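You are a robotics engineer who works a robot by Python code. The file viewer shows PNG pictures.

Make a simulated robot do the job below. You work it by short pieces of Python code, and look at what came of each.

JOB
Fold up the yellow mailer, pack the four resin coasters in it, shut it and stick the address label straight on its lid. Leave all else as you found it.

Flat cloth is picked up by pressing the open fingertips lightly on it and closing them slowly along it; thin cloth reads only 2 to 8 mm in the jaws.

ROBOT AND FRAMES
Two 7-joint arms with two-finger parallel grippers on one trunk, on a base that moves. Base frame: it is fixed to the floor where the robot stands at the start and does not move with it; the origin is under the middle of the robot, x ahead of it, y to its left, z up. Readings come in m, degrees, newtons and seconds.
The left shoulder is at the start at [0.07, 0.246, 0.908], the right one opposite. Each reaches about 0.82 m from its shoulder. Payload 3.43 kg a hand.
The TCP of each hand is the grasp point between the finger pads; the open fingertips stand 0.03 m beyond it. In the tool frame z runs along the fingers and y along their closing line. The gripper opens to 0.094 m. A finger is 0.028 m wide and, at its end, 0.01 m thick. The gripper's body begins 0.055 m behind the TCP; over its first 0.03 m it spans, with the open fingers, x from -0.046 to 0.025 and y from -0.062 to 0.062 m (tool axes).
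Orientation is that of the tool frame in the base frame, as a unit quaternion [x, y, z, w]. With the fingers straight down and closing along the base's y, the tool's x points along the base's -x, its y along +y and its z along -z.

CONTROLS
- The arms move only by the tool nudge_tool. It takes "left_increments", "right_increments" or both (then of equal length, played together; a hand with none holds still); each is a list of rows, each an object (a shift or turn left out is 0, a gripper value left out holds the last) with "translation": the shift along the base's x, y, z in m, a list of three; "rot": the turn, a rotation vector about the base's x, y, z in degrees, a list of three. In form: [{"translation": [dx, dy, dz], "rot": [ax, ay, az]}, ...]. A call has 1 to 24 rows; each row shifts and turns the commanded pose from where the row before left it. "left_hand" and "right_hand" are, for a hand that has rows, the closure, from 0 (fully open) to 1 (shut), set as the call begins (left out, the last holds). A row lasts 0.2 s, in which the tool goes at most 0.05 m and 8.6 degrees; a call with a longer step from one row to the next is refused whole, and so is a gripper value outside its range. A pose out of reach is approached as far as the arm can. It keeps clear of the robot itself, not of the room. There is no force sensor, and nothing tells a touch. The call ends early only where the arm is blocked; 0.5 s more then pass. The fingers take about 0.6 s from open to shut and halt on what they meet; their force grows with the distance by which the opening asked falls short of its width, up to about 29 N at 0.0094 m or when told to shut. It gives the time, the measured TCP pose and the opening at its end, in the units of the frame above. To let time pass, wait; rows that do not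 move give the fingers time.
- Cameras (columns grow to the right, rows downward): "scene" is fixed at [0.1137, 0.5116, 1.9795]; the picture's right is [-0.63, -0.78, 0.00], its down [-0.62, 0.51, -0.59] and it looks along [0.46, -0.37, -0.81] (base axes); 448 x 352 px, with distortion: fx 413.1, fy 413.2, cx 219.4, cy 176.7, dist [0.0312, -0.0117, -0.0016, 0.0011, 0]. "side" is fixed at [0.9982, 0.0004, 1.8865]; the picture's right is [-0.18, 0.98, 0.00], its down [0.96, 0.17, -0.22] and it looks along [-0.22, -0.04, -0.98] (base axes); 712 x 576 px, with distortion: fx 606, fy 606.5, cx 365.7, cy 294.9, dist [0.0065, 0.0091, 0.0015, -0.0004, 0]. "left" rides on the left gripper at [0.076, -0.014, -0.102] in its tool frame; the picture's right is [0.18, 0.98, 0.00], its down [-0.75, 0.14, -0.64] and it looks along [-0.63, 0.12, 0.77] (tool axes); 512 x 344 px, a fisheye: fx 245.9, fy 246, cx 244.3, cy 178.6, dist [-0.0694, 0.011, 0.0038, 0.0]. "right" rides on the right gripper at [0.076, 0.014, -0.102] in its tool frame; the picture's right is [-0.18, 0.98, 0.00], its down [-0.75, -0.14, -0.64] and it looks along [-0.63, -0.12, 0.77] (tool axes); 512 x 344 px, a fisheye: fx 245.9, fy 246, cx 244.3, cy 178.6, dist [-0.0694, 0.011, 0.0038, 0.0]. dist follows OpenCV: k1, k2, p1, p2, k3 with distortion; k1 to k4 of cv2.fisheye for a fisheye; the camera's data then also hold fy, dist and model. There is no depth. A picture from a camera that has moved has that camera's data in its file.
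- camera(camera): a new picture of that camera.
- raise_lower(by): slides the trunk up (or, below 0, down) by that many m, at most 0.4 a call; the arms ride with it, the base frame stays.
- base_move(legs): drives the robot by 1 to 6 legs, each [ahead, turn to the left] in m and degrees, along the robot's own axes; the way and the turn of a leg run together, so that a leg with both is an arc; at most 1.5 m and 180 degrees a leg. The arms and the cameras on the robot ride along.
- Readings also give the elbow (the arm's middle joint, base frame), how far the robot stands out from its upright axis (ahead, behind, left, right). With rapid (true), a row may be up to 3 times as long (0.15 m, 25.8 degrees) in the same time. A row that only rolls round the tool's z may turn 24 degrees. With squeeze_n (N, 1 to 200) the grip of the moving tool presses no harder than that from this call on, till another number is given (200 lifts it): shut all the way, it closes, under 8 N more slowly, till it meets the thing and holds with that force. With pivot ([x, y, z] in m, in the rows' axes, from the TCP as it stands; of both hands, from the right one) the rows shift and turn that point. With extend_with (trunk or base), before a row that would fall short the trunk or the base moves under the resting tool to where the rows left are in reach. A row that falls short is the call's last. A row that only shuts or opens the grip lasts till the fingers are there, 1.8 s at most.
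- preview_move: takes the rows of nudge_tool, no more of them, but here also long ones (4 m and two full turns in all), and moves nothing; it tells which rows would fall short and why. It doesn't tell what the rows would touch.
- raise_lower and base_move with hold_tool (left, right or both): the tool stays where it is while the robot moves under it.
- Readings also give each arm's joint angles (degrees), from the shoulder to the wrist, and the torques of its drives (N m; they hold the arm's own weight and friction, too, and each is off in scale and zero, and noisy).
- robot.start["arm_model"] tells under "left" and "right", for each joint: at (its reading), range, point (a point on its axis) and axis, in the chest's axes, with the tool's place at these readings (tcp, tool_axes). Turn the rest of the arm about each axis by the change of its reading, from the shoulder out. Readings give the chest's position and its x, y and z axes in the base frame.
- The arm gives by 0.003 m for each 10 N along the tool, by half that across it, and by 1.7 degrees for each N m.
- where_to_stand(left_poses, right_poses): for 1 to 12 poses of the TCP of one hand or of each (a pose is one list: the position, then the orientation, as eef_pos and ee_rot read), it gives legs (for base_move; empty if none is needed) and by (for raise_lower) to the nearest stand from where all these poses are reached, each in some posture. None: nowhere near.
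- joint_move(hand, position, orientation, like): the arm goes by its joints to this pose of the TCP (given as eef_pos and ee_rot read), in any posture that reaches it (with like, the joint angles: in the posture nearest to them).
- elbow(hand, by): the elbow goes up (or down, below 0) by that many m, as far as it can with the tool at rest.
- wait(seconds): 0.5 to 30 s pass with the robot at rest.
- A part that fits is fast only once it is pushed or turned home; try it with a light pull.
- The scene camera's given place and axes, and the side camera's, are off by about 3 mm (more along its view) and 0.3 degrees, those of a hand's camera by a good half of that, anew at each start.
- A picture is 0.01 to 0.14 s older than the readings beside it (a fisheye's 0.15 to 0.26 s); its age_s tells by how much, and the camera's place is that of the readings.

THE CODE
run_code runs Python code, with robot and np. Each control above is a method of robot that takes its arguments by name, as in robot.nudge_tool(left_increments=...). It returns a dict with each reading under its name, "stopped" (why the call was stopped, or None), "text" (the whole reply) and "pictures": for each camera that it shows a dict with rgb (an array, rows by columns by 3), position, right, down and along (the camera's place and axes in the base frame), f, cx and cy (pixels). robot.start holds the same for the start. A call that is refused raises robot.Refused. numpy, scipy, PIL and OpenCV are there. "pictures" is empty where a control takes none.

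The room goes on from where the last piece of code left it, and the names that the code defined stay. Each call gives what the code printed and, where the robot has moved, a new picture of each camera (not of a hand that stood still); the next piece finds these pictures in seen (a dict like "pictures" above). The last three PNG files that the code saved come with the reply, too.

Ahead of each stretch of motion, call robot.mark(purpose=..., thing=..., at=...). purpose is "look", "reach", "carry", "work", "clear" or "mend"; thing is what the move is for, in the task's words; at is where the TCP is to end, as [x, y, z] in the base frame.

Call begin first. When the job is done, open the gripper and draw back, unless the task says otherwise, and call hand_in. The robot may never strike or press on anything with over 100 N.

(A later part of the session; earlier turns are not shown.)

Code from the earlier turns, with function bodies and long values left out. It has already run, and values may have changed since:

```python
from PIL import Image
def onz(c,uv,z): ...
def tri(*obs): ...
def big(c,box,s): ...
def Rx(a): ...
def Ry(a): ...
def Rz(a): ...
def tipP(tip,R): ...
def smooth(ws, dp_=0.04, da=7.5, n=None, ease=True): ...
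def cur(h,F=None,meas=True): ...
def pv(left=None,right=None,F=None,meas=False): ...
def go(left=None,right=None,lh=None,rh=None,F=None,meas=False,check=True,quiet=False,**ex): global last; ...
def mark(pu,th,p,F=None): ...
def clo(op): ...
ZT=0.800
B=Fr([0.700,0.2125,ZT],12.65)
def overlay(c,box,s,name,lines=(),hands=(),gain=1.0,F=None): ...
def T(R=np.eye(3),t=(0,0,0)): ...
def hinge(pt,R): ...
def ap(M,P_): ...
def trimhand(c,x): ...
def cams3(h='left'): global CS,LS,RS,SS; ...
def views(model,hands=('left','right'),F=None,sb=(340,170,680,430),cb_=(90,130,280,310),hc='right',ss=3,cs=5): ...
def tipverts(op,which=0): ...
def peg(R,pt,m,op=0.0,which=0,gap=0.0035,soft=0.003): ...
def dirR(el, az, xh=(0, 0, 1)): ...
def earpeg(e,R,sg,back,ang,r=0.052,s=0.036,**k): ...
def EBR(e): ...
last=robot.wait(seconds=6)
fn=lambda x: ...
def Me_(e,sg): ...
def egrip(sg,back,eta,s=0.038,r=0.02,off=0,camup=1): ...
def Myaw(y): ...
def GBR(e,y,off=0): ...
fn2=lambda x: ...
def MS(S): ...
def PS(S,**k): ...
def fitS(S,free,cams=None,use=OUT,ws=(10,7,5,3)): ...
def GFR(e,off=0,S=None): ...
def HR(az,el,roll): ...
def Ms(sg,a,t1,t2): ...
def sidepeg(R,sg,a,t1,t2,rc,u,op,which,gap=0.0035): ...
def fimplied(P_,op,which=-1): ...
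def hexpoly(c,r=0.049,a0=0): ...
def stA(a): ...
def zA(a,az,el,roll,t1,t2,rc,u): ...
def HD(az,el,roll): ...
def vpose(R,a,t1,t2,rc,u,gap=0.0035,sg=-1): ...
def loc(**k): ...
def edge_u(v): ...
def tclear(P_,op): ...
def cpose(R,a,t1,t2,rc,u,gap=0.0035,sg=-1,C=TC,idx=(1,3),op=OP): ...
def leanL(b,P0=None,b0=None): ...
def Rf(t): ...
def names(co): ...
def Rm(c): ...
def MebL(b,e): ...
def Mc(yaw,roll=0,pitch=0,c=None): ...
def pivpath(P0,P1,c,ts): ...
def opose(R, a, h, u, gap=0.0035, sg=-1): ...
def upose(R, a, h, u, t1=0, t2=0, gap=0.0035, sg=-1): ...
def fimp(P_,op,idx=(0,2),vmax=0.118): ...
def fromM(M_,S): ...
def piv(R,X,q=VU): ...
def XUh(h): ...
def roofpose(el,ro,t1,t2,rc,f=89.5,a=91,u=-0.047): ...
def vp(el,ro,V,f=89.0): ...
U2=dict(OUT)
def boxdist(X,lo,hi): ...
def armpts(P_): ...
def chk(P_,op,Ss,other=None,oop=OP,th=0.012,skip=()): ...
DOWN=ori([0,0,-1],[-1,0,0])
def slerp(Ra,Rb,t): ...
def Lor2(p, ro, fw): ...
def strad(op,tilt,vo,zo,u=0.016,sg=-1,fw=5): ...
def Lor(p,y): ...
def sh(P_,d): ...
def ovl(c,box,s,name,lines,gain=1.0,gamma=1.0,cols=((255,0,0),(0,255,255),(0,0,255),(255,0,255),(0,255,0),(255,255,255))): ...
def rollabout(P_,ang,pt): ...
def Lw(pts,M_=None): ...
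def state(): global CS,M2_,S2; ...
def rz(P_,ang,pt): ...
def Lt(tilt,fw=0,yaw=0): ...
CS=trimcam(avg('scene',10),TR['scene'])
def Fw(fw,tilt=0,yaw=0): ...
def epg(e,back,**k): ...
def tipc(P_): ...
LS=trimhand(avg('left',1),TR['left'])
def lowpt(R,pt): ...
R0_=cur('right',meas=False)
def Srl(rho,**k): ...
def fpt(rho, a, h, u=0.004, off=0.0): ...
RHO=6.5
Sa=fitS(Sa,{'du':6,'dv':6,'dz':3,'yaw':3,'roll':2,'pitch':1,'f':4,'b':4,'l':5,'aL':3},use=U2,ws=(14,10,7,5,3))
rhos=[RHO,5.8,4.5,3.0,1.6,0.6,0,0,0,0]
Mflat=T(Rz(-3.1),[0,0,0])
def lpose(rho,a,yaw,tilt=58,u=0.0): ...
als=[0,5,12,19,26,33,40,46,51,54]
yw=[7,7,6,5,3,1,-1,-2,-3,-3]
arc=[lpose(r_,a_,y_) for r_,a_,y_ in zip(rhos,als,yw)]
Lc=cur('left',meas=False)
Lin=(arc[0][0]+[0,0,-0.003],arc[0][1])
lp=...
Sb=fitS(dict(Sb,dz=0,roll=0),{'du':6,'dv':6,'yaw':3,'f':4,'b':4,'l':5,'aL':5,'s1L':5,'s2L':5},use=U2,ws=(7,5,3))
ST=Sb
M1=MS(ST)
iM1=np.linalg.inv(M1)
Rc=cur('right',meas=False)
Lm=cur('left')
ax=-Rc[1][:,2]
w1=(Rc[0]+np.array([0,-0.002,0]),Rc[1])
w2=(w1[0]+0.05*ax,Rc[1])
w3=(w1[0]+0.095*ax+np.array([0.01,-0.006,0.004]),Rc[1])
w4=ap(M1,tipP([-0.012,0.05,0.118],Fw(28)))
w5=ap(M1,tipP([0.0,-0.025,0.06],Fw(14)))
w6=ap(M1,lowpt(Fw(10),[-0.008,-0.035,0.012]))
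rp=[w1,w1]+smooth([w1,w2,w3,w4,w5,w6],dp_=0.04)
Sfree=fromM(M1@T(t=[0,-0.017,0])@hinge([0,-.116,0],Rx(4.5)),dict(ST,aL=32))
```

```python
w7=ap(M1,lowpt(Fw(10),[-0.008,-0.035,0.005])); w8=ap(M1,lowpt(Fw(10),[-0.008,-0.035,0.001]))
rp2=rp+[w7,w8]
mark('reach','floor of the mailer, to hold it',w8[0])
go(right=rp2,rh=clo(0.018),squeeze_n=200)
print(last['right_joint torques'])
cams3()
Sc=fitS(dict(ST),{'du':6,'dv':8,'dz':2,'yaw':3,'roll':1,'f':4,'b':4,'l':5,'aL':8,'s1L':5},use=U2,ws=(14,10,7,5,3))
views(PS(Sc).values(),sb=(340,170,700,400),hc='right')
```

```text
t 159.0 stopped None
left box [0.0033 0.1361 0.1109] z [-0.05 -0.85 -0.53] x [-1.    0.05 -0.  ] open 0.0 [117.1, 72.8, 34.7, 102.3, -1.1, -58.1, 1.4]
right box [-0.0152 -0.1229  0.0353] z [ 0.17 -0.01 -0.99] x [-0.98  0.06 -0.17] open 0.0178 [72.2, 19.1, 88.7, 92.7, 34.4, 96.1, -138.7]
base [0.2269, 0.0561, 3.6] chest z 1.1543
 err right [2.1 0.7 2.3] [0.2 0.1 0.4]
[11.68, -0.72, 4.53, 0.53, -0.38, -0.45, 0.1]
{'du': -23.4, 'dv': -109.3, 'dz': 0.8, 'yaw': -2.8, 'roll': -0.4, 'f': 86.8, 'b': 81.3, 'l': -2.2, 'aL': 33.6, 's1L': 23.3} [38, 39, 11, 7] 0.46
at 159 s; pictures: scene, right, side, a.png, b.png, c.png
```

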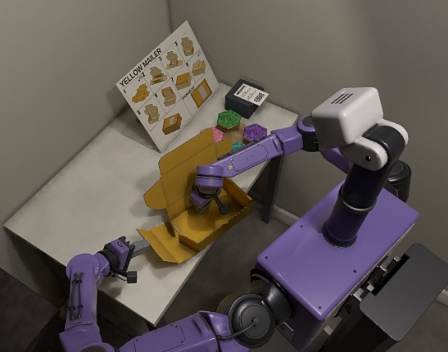

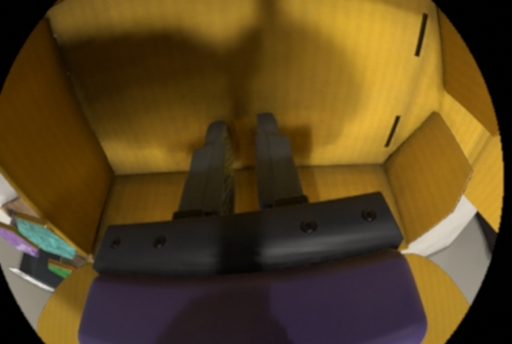

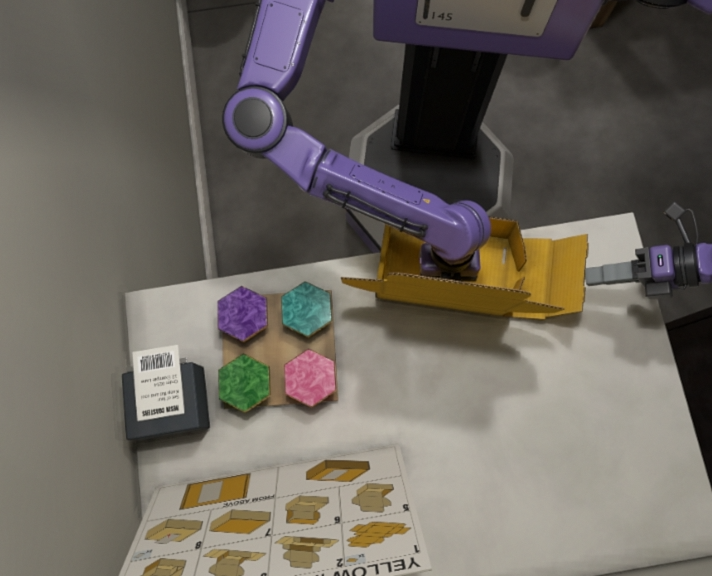

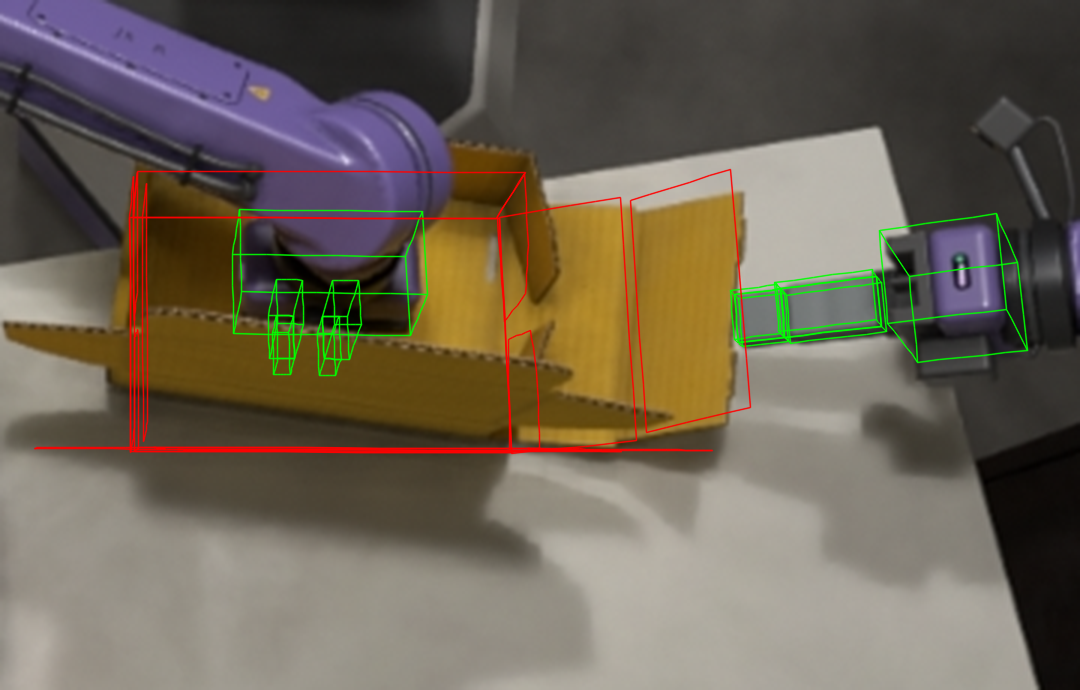

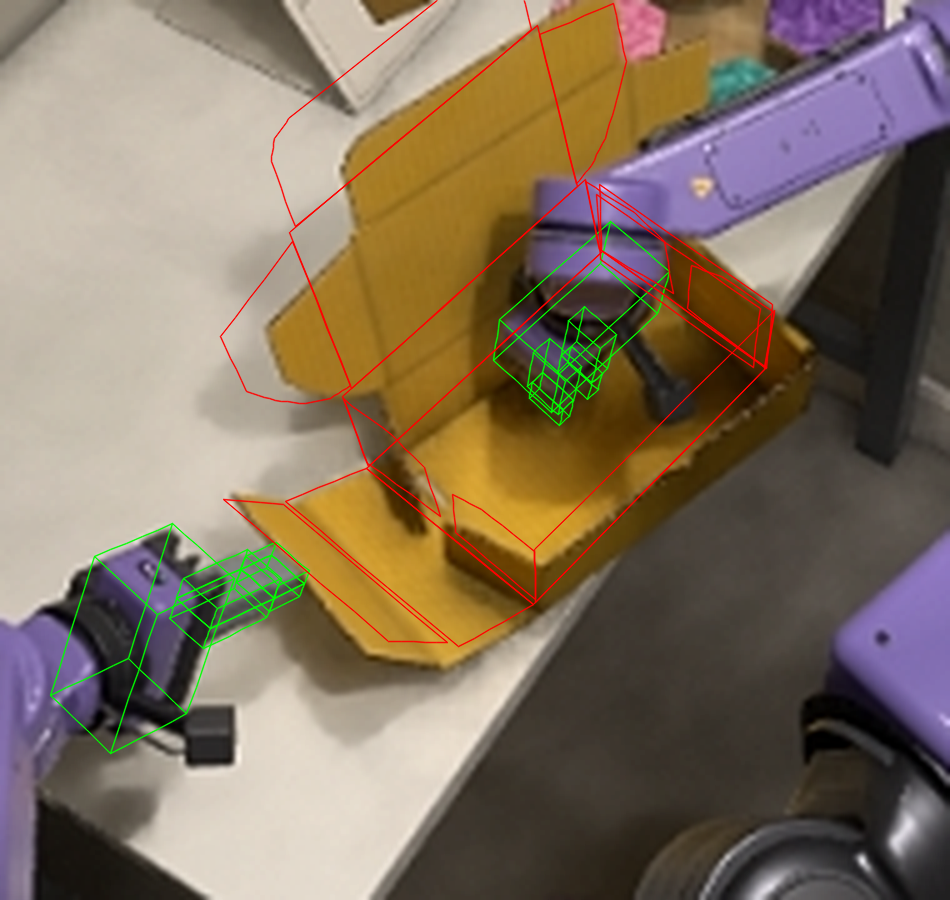

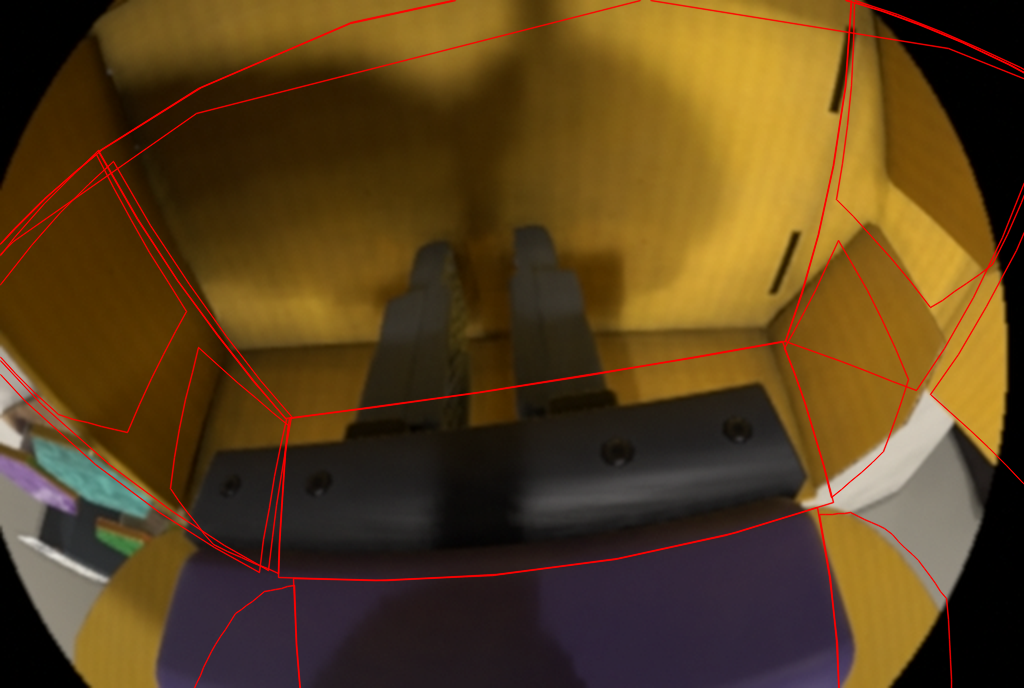

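```python
Sc=dict(ST,du=-38,dv=-112,yaw=-10,aL=20,s1L=15,efL=75,ebL=72,dz=0,roll=0)
Sc=fitS(Sc,{'du':10,'dv':10,'yaw':4,'f':4,'b':4,'l':5,'aL':10,'s1L':8,'efL':8,'ebL':8},use=U2,ws=(20,14,10,7,5,3))
views(PS(Sc).values(),sb=(340,170,700,400),hc='left')
```

```text
{'du': -45.5, 'dv': -105.2, 'yaw': -10.2, 'f': 84.2, 'b': 88.5, 'l': -4.3, 'aL': 19.6, 's1L': 33.7, 'efL': 71.8, 'ebL': 73.1} [105, 138, 73, 21] 0.53
at 159 s; pictures: a.png, b.png, c.png
```

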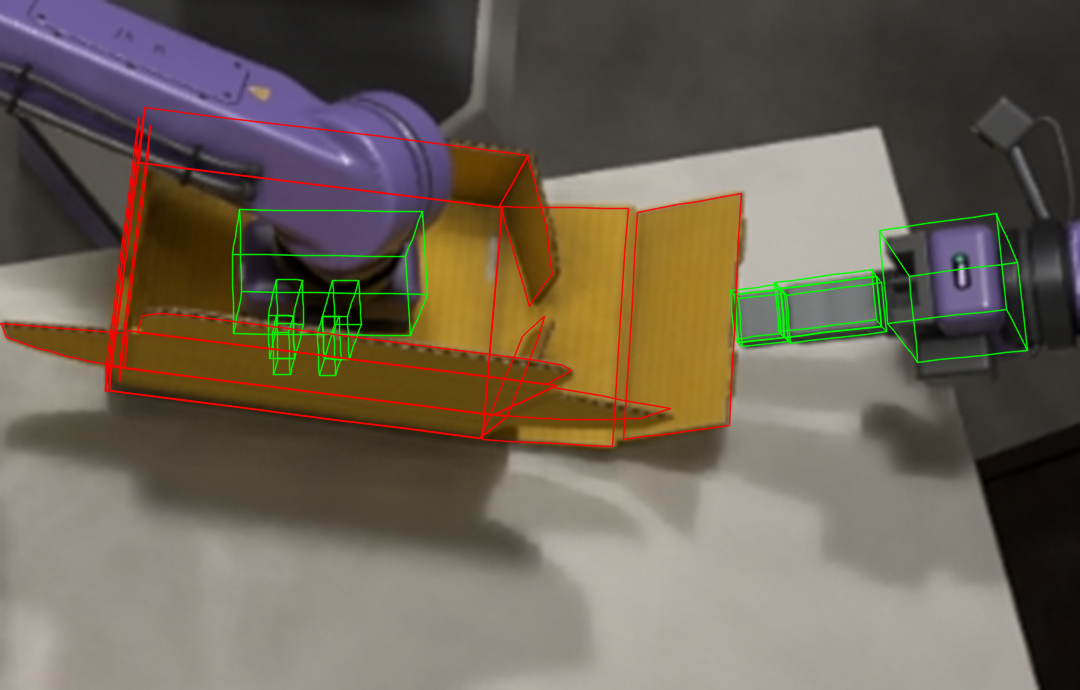

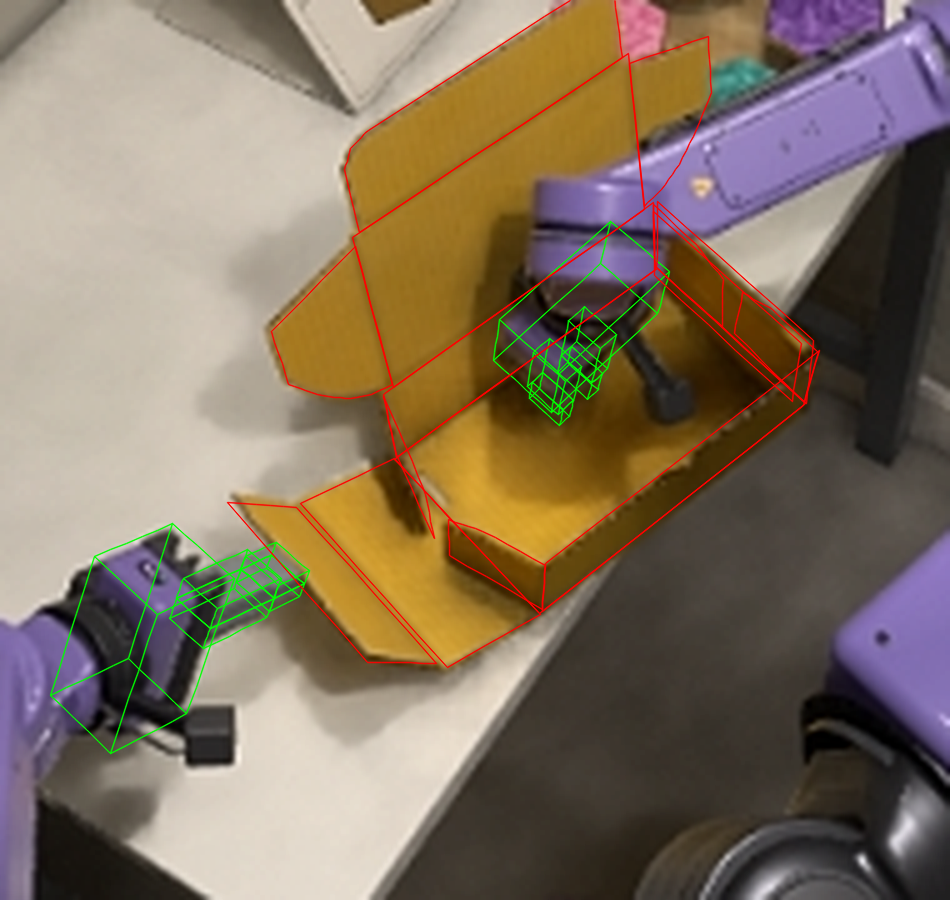

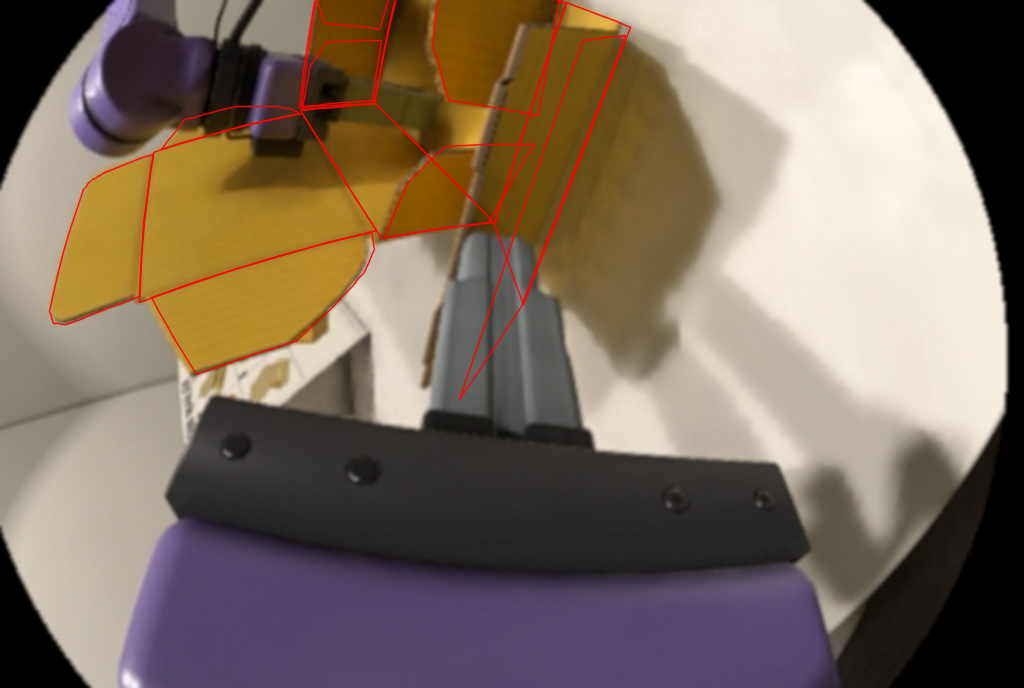

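```python
Sd=fitS(dict(Sc,aL=23,s1L=17,s2L=17),{'du':3,'dv':3,'yaw':2,'f':4,'b':4,'l':5,'aL':8,'s1L':8,'s2L':3,'efL':8,'ebL':8},use=U2,ws=(14,10,7,5,3),cams=[SS,CS,LS])
m=[PS(Sd)[k] for k in('bot','soL','siL','efL','ebL','front','back')]
def two(c,box,s_,lines,gain=1.0):
    overlay(c,box,s_,'t.png',lines,(),gain); A=np.array(Image.open('t.png')); Bq=np.clip(big(c,box,s_)*gain,0,255).astype(np.uint8); return np.hstack([Bq,A])
Image.fromarray(two(CS,(130,205,210,270),9,m,1.4)).save('a.png')
Image.fromarray(two(RS,(360,0,512,260),4,m,1.3)).save('b.png')
Image.fromarray(two(LS,(170,0,340,220),4,m,1.3)).save('c.png')
```

```text
{'du': -46.0, 'dv': -105.4, 'yaw': -10.3, 'f': 80.1, 'b': 87.6, 'l': -3.3, 'aL': 20.8, 's1L': 17.0, 's2L': 17.1, 'efL': 72.1, 'ebL': 72.0} [99, 139, 75] 0.52
at 159 s; pictures: b.png, t.png, c.png
```

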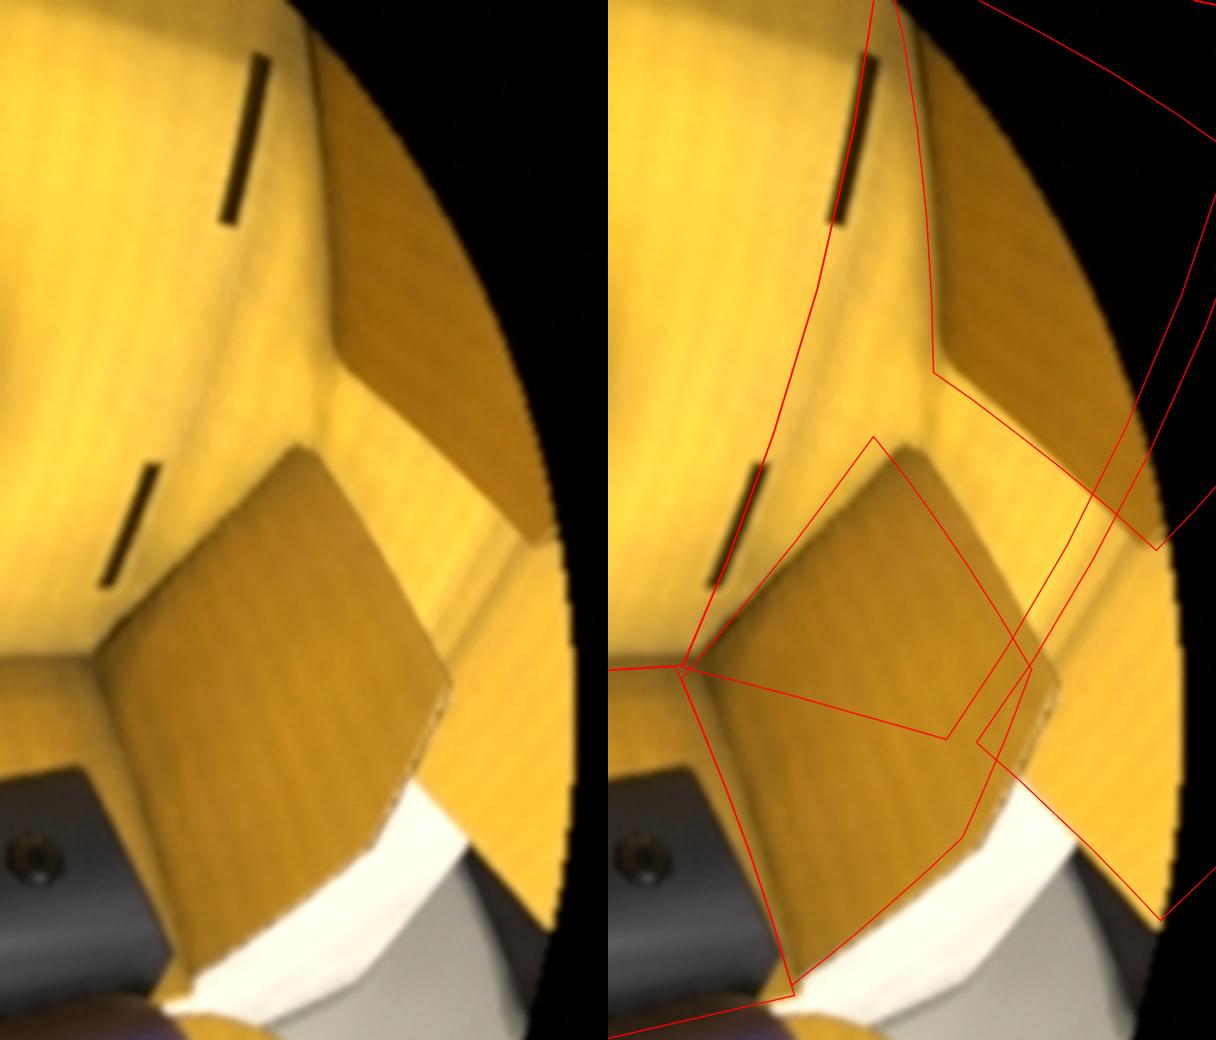

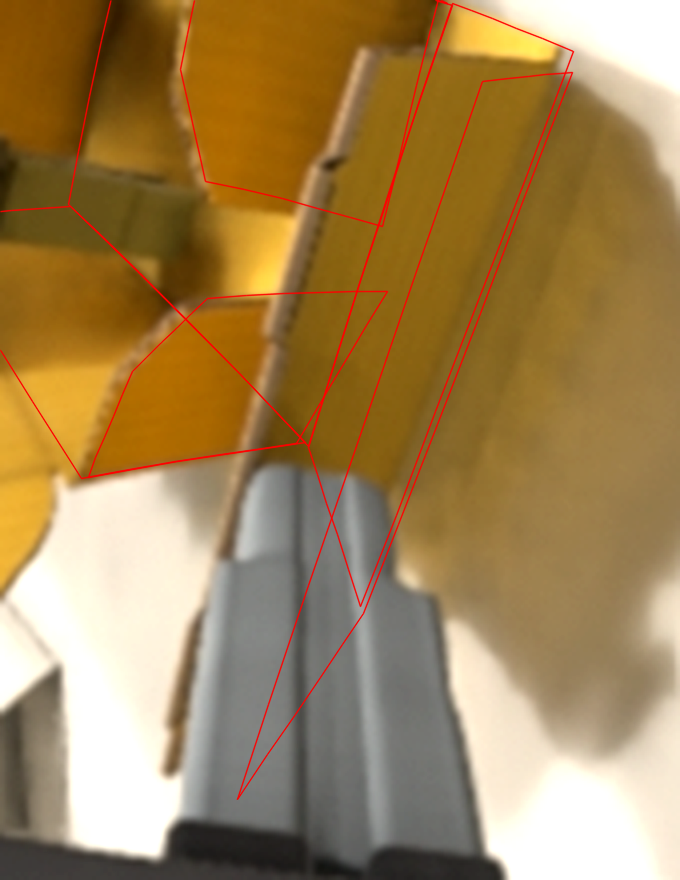

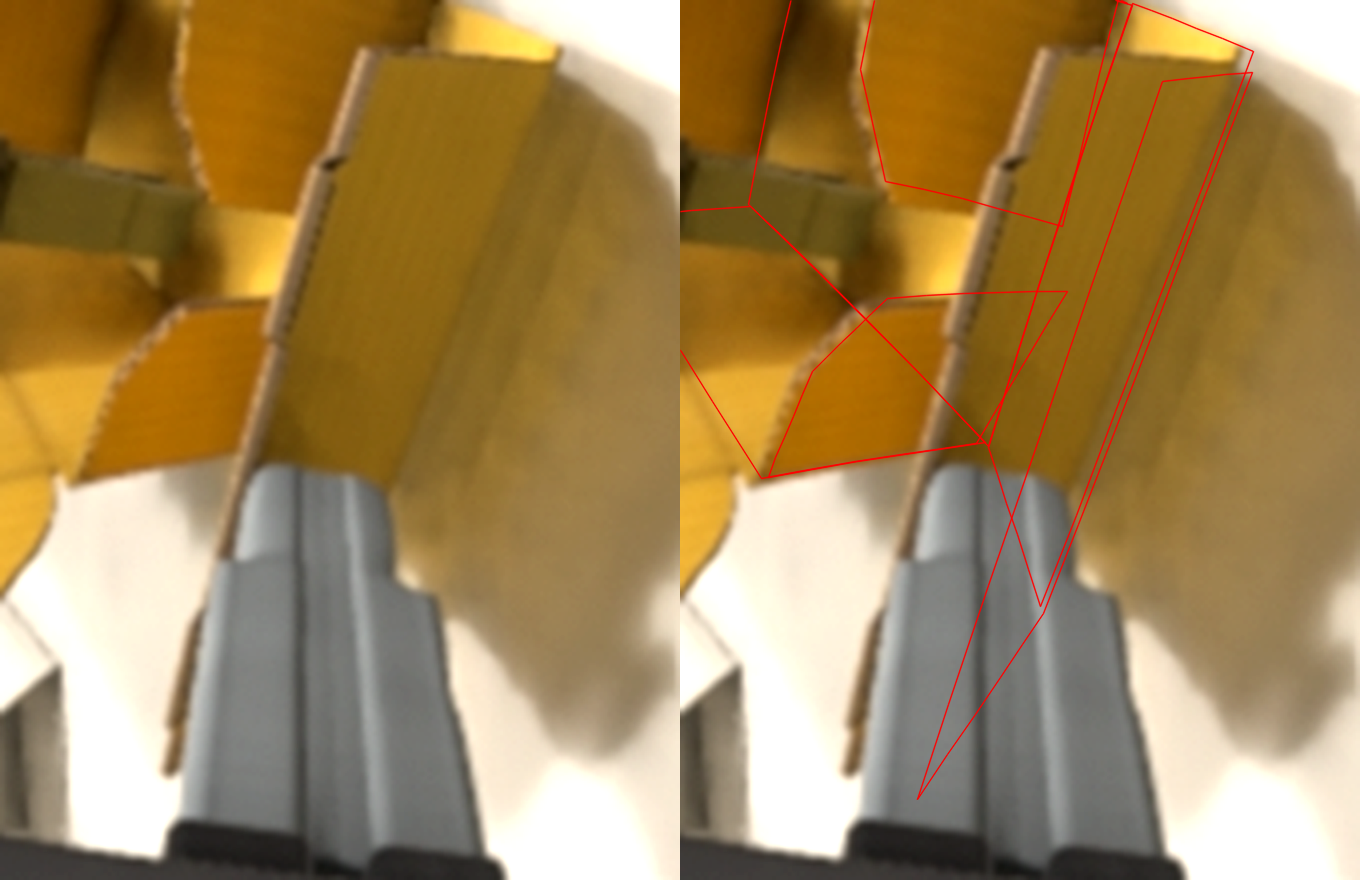

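```python
def tl(*o,M_=None):
    X,e=tri(*o); q=np.linalg.inv(MS(Sd) if M_ is None else M_)@np.r_[B.l(X),1]; print(B.l(X).round(4),'local',q[:3].round(4),e); return q[:3]
c1=tl((LS,np.array([263.2,13.2])),(SS,np.array([586.8,233.8])),(CS,np.array([163.1,260.5])))
c2=tl((LS,np.array([309.0,14.0])),(SS,np.array([550.2,238.8])),(CS,np.array([178.1,262.9])))
print(np.degrees(np.arctan2(c2[2]-.0015,c2[1]-.116)),np.hypot(c2[2]-.0015,c2[1]-.116),np.degrees(np.arctan2(c1[2]-c2[2],c1[1]-c2[1])),np.hypot(c1[2]-c2[2],c1[1]-c2[1]))
Se=fitS(dict(Sd,aL=32,s1L=10,s2L=10,dv=-103,f=85),{'du':3,'dv':3,'dz':2,'roll':2,'yaw':2,'f':4,'b':4,'l':5,'aL':8,'s1L':8,'s2L':3,'efL':8,'ebL':8},use=U2,ws=(14,10,7,5,3),cams=[SS,CS,LS])
views(PS(Se).values(),sb=(340,170,700,400),hc='left')
```

```text
[-0.0727  0.1213  0.1029] local [-0.068   0.2315  0.1029] [array([5.7, 2.7]), array([ 0.3, -1.6]), array([ 0.1, -1.1])]
[-0.0858  0.0807  0.0324] local [-0.0737  0.1892  0.0324] [array([ 1.9, -0.6]), array([ 0.2, -0. ]), array([ 0.1, -0.6])]
22.87372589382606 0.07949545207750663 59.033499788810104 0.08221878410035603
{'du': -46.0, 'dv': -102.7, 'dz': 0.1, 'roll': 0.9, 'yaw': -10.5, 'f': 85.3, 'b': 87.2, 'l': -3.1, 'aL': 17.7, 's1L': 29.0, 's2L': 10.3, 'efL': 70.1, 'ebL': 71.5} [101, 134, 85] 0.47
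at 159 s; pictures: a.png, b.png, c.png
```

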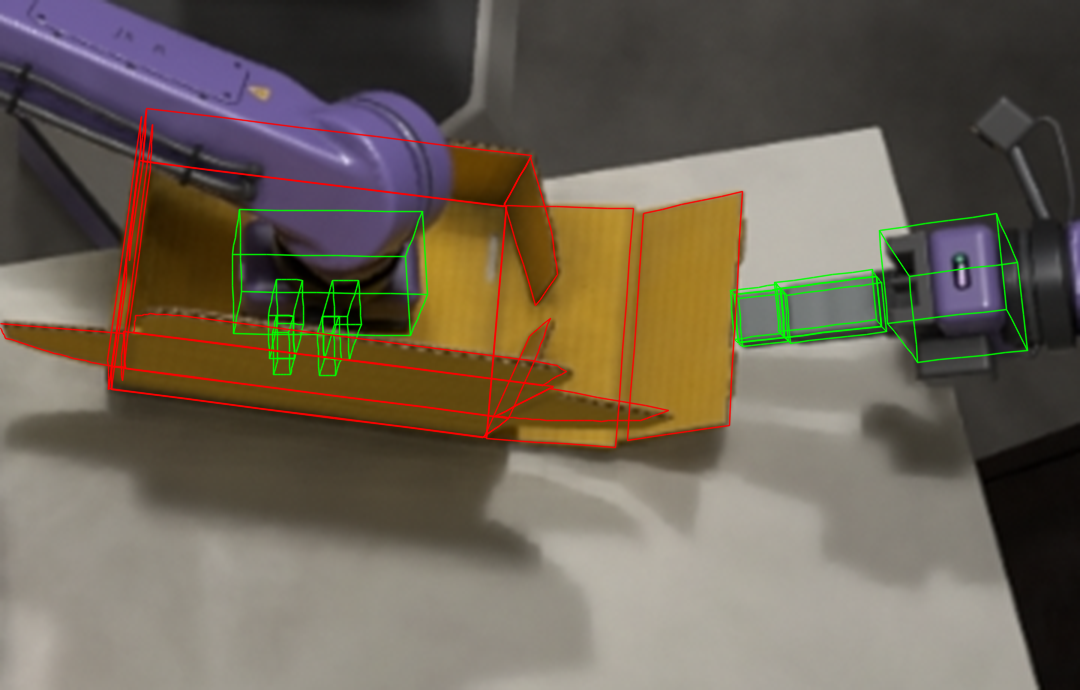

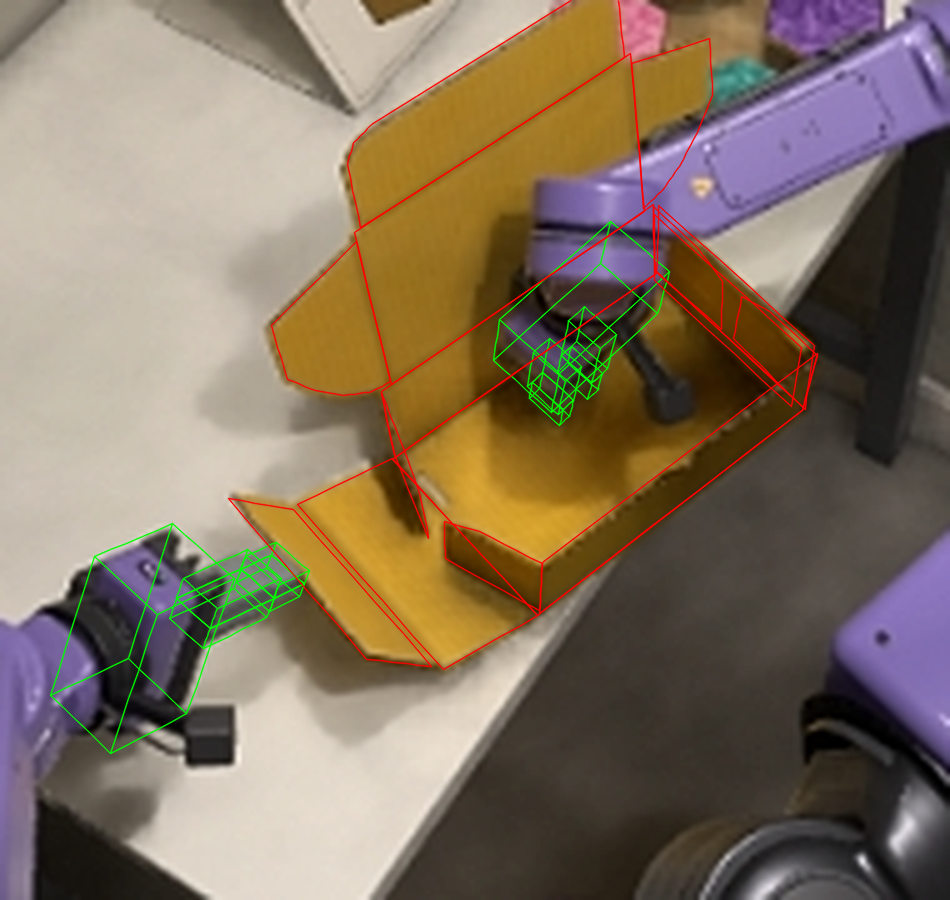

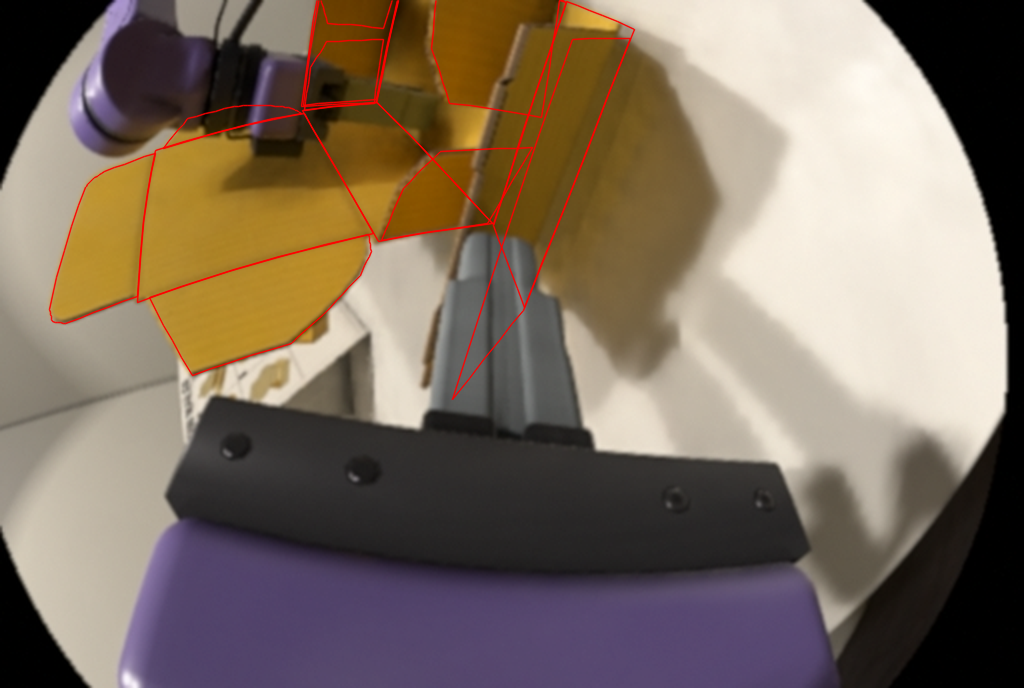

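```python
Sd=dict(Se,dz=0,roll=0,dv=-104.5,aL=23,s1L=18,s2L=19)
def px(p,s_,o): return (np.array(p,float)+0.5)/s_-0.5+np.array(o)
print('front top');ft=tl((RS,px((535,547),4,(360,0))),(LS,px((208,203),4,(170,0))),(SS,px((556,275),3,(340,170))))
print('back top');bt=tl((RS,px((452,685),4,(360,0))),(LS,px((180,305),4,(170,0))),(SS,px((553,322),3,(340,170))))
print('LS+SS only'); tl((LS,px((208,203),4,(170,0))),(SS,px((556,275),3,(340,170)))); tl((LS,px((180,305),4,(170,0))),(SS,px((553,322),3,(340,170))))
iM=np.linalg.inv(MS(Sd))
for p in((337,357),(308,447)):
    for z in(0.008,0.011): print(z,(iM@np.r_[B.l(onz(RS,px(p,4,(360,0)),ZT+z)),1])[:3].round(4))
for h in('left','right'): print(h,(iM@np.r_[tipc(cur(h)),1])[:3].round(4))
Q=loc(**{k:Sd[k] for k in('f','b','efL','ebL')}); print(Q['efL'].round(4),Q['ebL'].round(4))
Image.fromarray(big(SS,(480,205,620,330),8).astype(np.uint8)).save('a.png')
```

```text
front top
[-0.0375  0.0197  0.0671] local [-0.0155  0.1372  0.0671] [array([-0.8,  4.1]), array([ 1.8, -0.3]), array([-0.1, -0.9])]
back top
[-0.0102  0.015   0.0675] local [0.0123 0.1376 0.0675] [array([-1.5,  4.4]), array([2.3, 0.5]), array([-0.1, -1.5])]
LS+SS only
[-0.0363  0.0192  0.0684] local [-0.0142  0.137   0.0684] [array([0.1, 0.8]), array([-0.2, -0.5])]
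[-0.0088  0.0139  0.069 ] local [0.0138 0.1367 0.069 ] [array([0.3, 1.7]), array([-0.4, -0.9])]
0.008 [-0.0103  0.1464  0.008 ]
0.011 [-0.0116  0.1428  0.011 ]
0.008 [0.0099 0.148  0.008 ]
0.011 [0.008  0.1443 0.011 ]
left [0.0067 0.2339 0.0949]
right [0.0375 0.0019 0.0057]
[[-0.0748  0.114   0.005 ]
 [-0.0101  0.1374  0.0103]
 [-0.0146  0.1374  0.0642]
 [-0.0391  0.1289  0.0752]
 [-0.0806  0.114   0.0747]
 [-0.0748  0.114   0.005 ]] [[0.0747 0.114  0.005 ]
 [0.0093 0.1358 0.0082]
 [0.0119 0.1358 0.0621]
 [0.0362 0.1279 0.0739]
 [0.0781 0.114  0.0749]
 [0.0747 0.114  0.005 ]]
at 159 s; pictures: a.png
```

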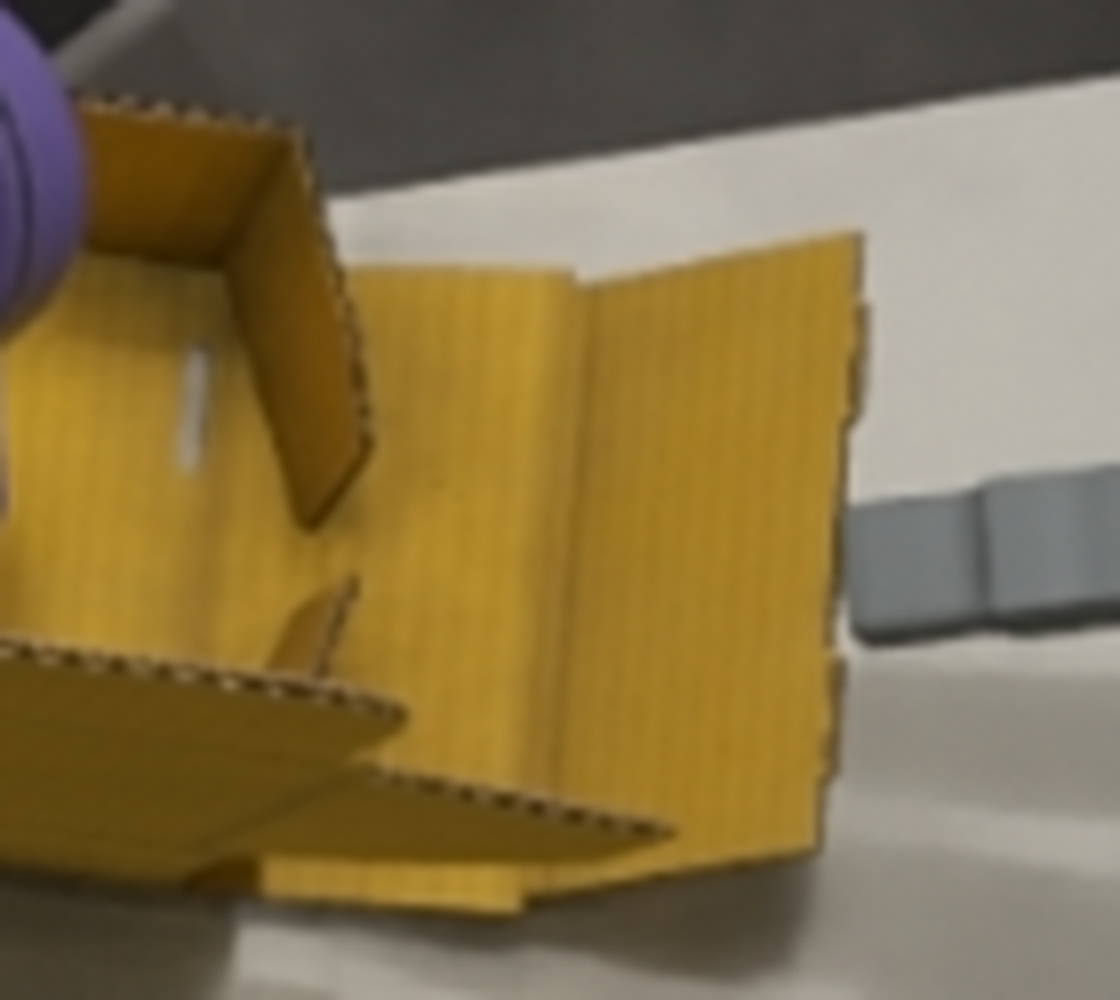

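```python
ST=Sd; M1=MS(ST); iM1=np.linalg.inv(M1); RB=M1[:3,:3]
def Lq(t,fw): return Rx(-t)@Ry(-fw)@DOWN
def ppt(a,s_,rc,u=0.0):   # point on the outer face of the inner panel (local), rc from the inner crease
    return (Ms(1,a,s_/2,s_/2)[2]@np.array([u,.1995+rc,0,1]))[:3]
def opose(a,s_,x,t,fw,op,utip):
    # outer finger carries the flap: x = how deep the flap's end lies in the jaw
    R_=Lq(t,fw); d=Rx(-t)@np.array([0,0,-1.]); y=R_[:,1]
    tip=ppt(a,s_,0.072)+x*d if (90-t)>=a+s_ else ppt(a,s_,0.072-x)
    tip=np.array([utip,tip[1],tip[2]])
    return ap(M1,(tip-y*op/2-0.03*R_[:,2],R_))
def Sf(a,s_,e=None,**k):
    S_=dict(ST,aL=a,s1L=s_/2,s2L=s_/2,**k)
    if e is not None: S_.update(efL=e,ebL=e)
    return S_
def lo(p): return (iM1@np.r_[p,1])[:3]
def fing(P_,op): return lo(P_[0]+P_[1]@np.array([0,-op/2-.01,.03])).round(4),lo(P_[0]+P_[1]@np.array([0,op/2,.03])).round(4)
Lm=cur('left'); print('now',fing(Lm,0),'E',ppt(23,37,0.072).round(4),chk(Lm,0,[ST],th=0.008))
Rc=cur('right',meas=False); piv=Rc[0]+Rc[1]@np.array([0.014,-0.019,0.03]); print('pivot',lo(piv).round(4))
Rt=[ap(T(t=[0,0,-0.0015*k])@hinge(piv,RB@Rx(20*k)@RB.T),Rc) for k in(0.1,0.28,0.46,0.64,0.8,0.93,1)]
print('R tilted',chk(Rt[-1],0.018,[ST],th=0.025),[chk(Rt[-1],0.018,[Sf(90,q)],th=0.02,skip=[k for k in PS(ST) if k!='siL']) for q in(60,75,90,105)])
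c1=[(23,34,0.012,56,0,0.03,0.006),(23,33,0.022,52,3,0.03,0.006),(23,33,0.036,45,7,0.03,0.006),(23,35,0.048,38,11,0.03,0.006),(23,38,0.055,31,14,0.03,0.006),(23,41,0.056,26,16,0.03,0.006)]
c2=[(23,33,0.056,22,17,0.07,0.006),(23,27,0.056,16,18,0.07,0.006),(23,24,0.056,9,18,0.07,0.006),(23,24,0.056,3,18,0.07,0.006)]
for c in c1+c2:
    P_=opose(*c); print(c,*fing(P_,c[5]),chk(P_,c[5],[Sf(c[0],c[1])],other=Rt[-1],oop=0.018,th=0.01))
print(pv(left=[opose(*c) for c in c1+c2],right=Rt))
```

```text
now (array([0.0074, 0.2286, 0.1034]), array([0.0067, 0.2339, 0.0949])) E [0.     0.2289 0.0978] ['tip+/siL 4', 'tip-/siL 0']
pivot [ 0.0242 -0.0198  0.001 ]
R tilted ['body/siR 22', 'cam/front 16', 'fin-/bot 16', 'fin-/table 19', 'motor/back 19', 'motor/lid 11', 'tip+/bot 6', 'tip+/table 9', 'tip-/back 22', 'tip-/bot -1', 'tip-/table -1'] [['fin-/table 19', 'tip+/table 9', 'tip-/table -1'], ['fin-/table 19', 'tip+/table 9', 'tip-/table -1'], ['fin-/table 19', 'tip+/table 9', 'tip-/table -1'], ['fin-/table 19', 'tip+/table 9', 'tip-/table -1']]
(23, 34, 0.012, 56, 0, 0.03, 0.006) [0.006  0.2033 0.1187] [0.006  0.2256 0.0855] ['tip+/siL -0']
(23, 33, 0.022, 52, 3, 0.03, 0.006) [0.006  0.1963 0.1081] [0.006  0.2209 0.0766] ['fin+/siL 7', 'tip+/siL -0']
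(23, 33, 0.036, 45, 7, 0.03, 0.006) [0.006  0.1848 0.0933] [0.006  0.2131 0.065 ] ['fin+/siL 4', 'tip+/siL -0']
(23, 35, 0.048, 38, 11, 0.03, 0.006) [0.006  0.1741 0.0803] [0.006  0.2057 0.0556] ['fin+/siL 2', 'tip+/siL -0']
(23, 38, 0.055, 31, 14, 0.03, 0.006) [0.006  0.1668 0.071 ] [0.006  0.2011 0.0504] ['fin+/siL 1', 'tip+/siL -0']
(23, 41, 0.056, 26, 16, 0.03, 0.006) [0.006  0.1638 0.0676] [0.006  0.1998 0.0501] ['fin+/siL -0', 'tip+/siL -0']
(23, 33, 0.056, 22, 17, 0.07, 0.006) [0.006  0.1381 0.0729] [0.006  0.2123 0.0429] ['fin+/siL -0', 'tip+/siL 6', 'tip-/efL 7']
(23, 27, 0.056, 16, 18, 0.07, 0.006) [0.006  0.1471 0.0581] [0.006 0.224 0.036] ['fin+/siL -0', 'tip-/efL 9']
(23, 24, 0.056, 9, 18, 0.07, 0.006) [0.006  0.1545 0.0443] [0.006  0.2335 0.0318] ['fin+/siL -1']
(23, 24, 0.056, 3, 18, 0.07, 0.006) [0.006  0.1595 0.0354] [0.006  0.2394 0.0312] ['fin+/siL -1', 'tip-/soL 4']
every row is in reach
at 159 s; pictures: scene, side
```

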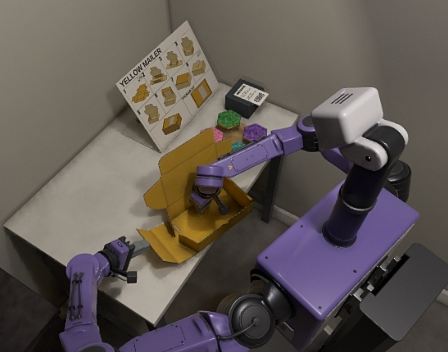

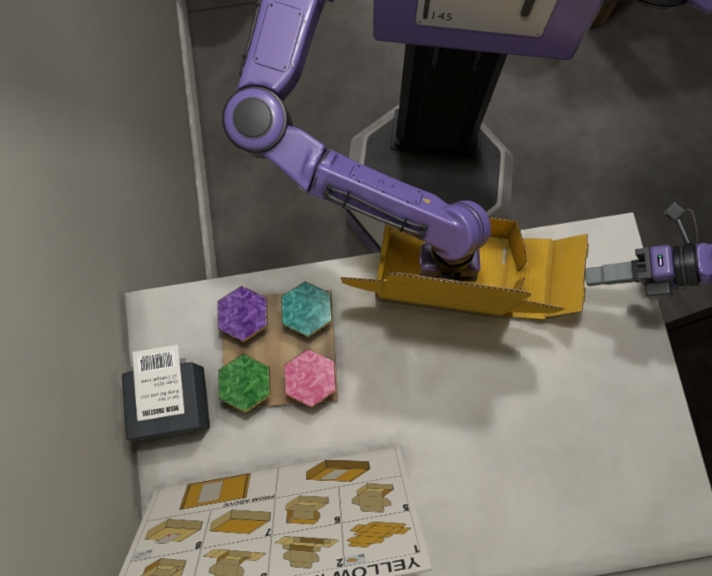

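```python
Lc=cur('left',meas=False); y=Lc[1][:,1]
lp=[Lc,(Lc[0]-0.004*y,Lc[1]),(Lc[0]-0.009*y,Lc[1]),(Lc[0]-0.012*y,Lc[1])]
Rt=[ap(T(t=[0,0,-0.0015*k])@hinge(piv,RB@Rx(20*k)@RB.T),Rc) for k in(0.15,0.4,0.65,0.87,1)]
mark('mend','left side flap of the mailer, which slipped back',lp[-1][0])
go(left=lp,right=Rt,lh=clo(0.03))
print(last['right_joint torques'])
cams3()
Sg=fitS(dict(ST),{'du':3,'dv':3,'yaw':2,'f':4,'b':4,'l':5,'aL':8,'s1L':8,'efL':8,'ebL':8},use=U2,ws=(10,7,5,3),cams=[SS,CS,LS])
views(PS(Sg).values(),sb=(340,170,700,400),hc='left')
```

```text
t 160.4 stopped None
left box [0.0016 0.1302 0.118 ] z [-0.05 -0.85 -0.53] x [-1.    0.06 -0.  ] open 0.0299 [119.2, 73.2, 34.4, 103.8, -2.3, -57.8, 3.5]
right box [-0.0191 -0.1339  0.0389] z [ 0.23  0.32 -0.92] x [-0.97  0.12 -0.2 ] open 0.0178 [60.8, 32.3, 100.2, 102.0, 41.0, 77.7, -137.8]
base [0.227, 0.0561, 3.6] chest z 1.1526
 err left [-1.2 -0.2 -2. ] [ 0.2 -0.2 -0.3]
 err right [0.4 1.6 2.6] [ 0.1 -0.2  0.4]
[11.05, 0.63, 4.81, 1.96, -0.19, -0.43, 0.11]
{'du': -46.5, 'dv': -108.2, 'yaw': -10.0, 'f': 84.7, 'b': 88.1, 'l': -4.1, 'aL': 16.3, 's1L': -377.6, 'efL': 60.4, 'ebL': 74.2} [104, 116, 102] 0.57
at 160 s; pictures: scene, right, left, side, a.png, b.png, c.png
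```

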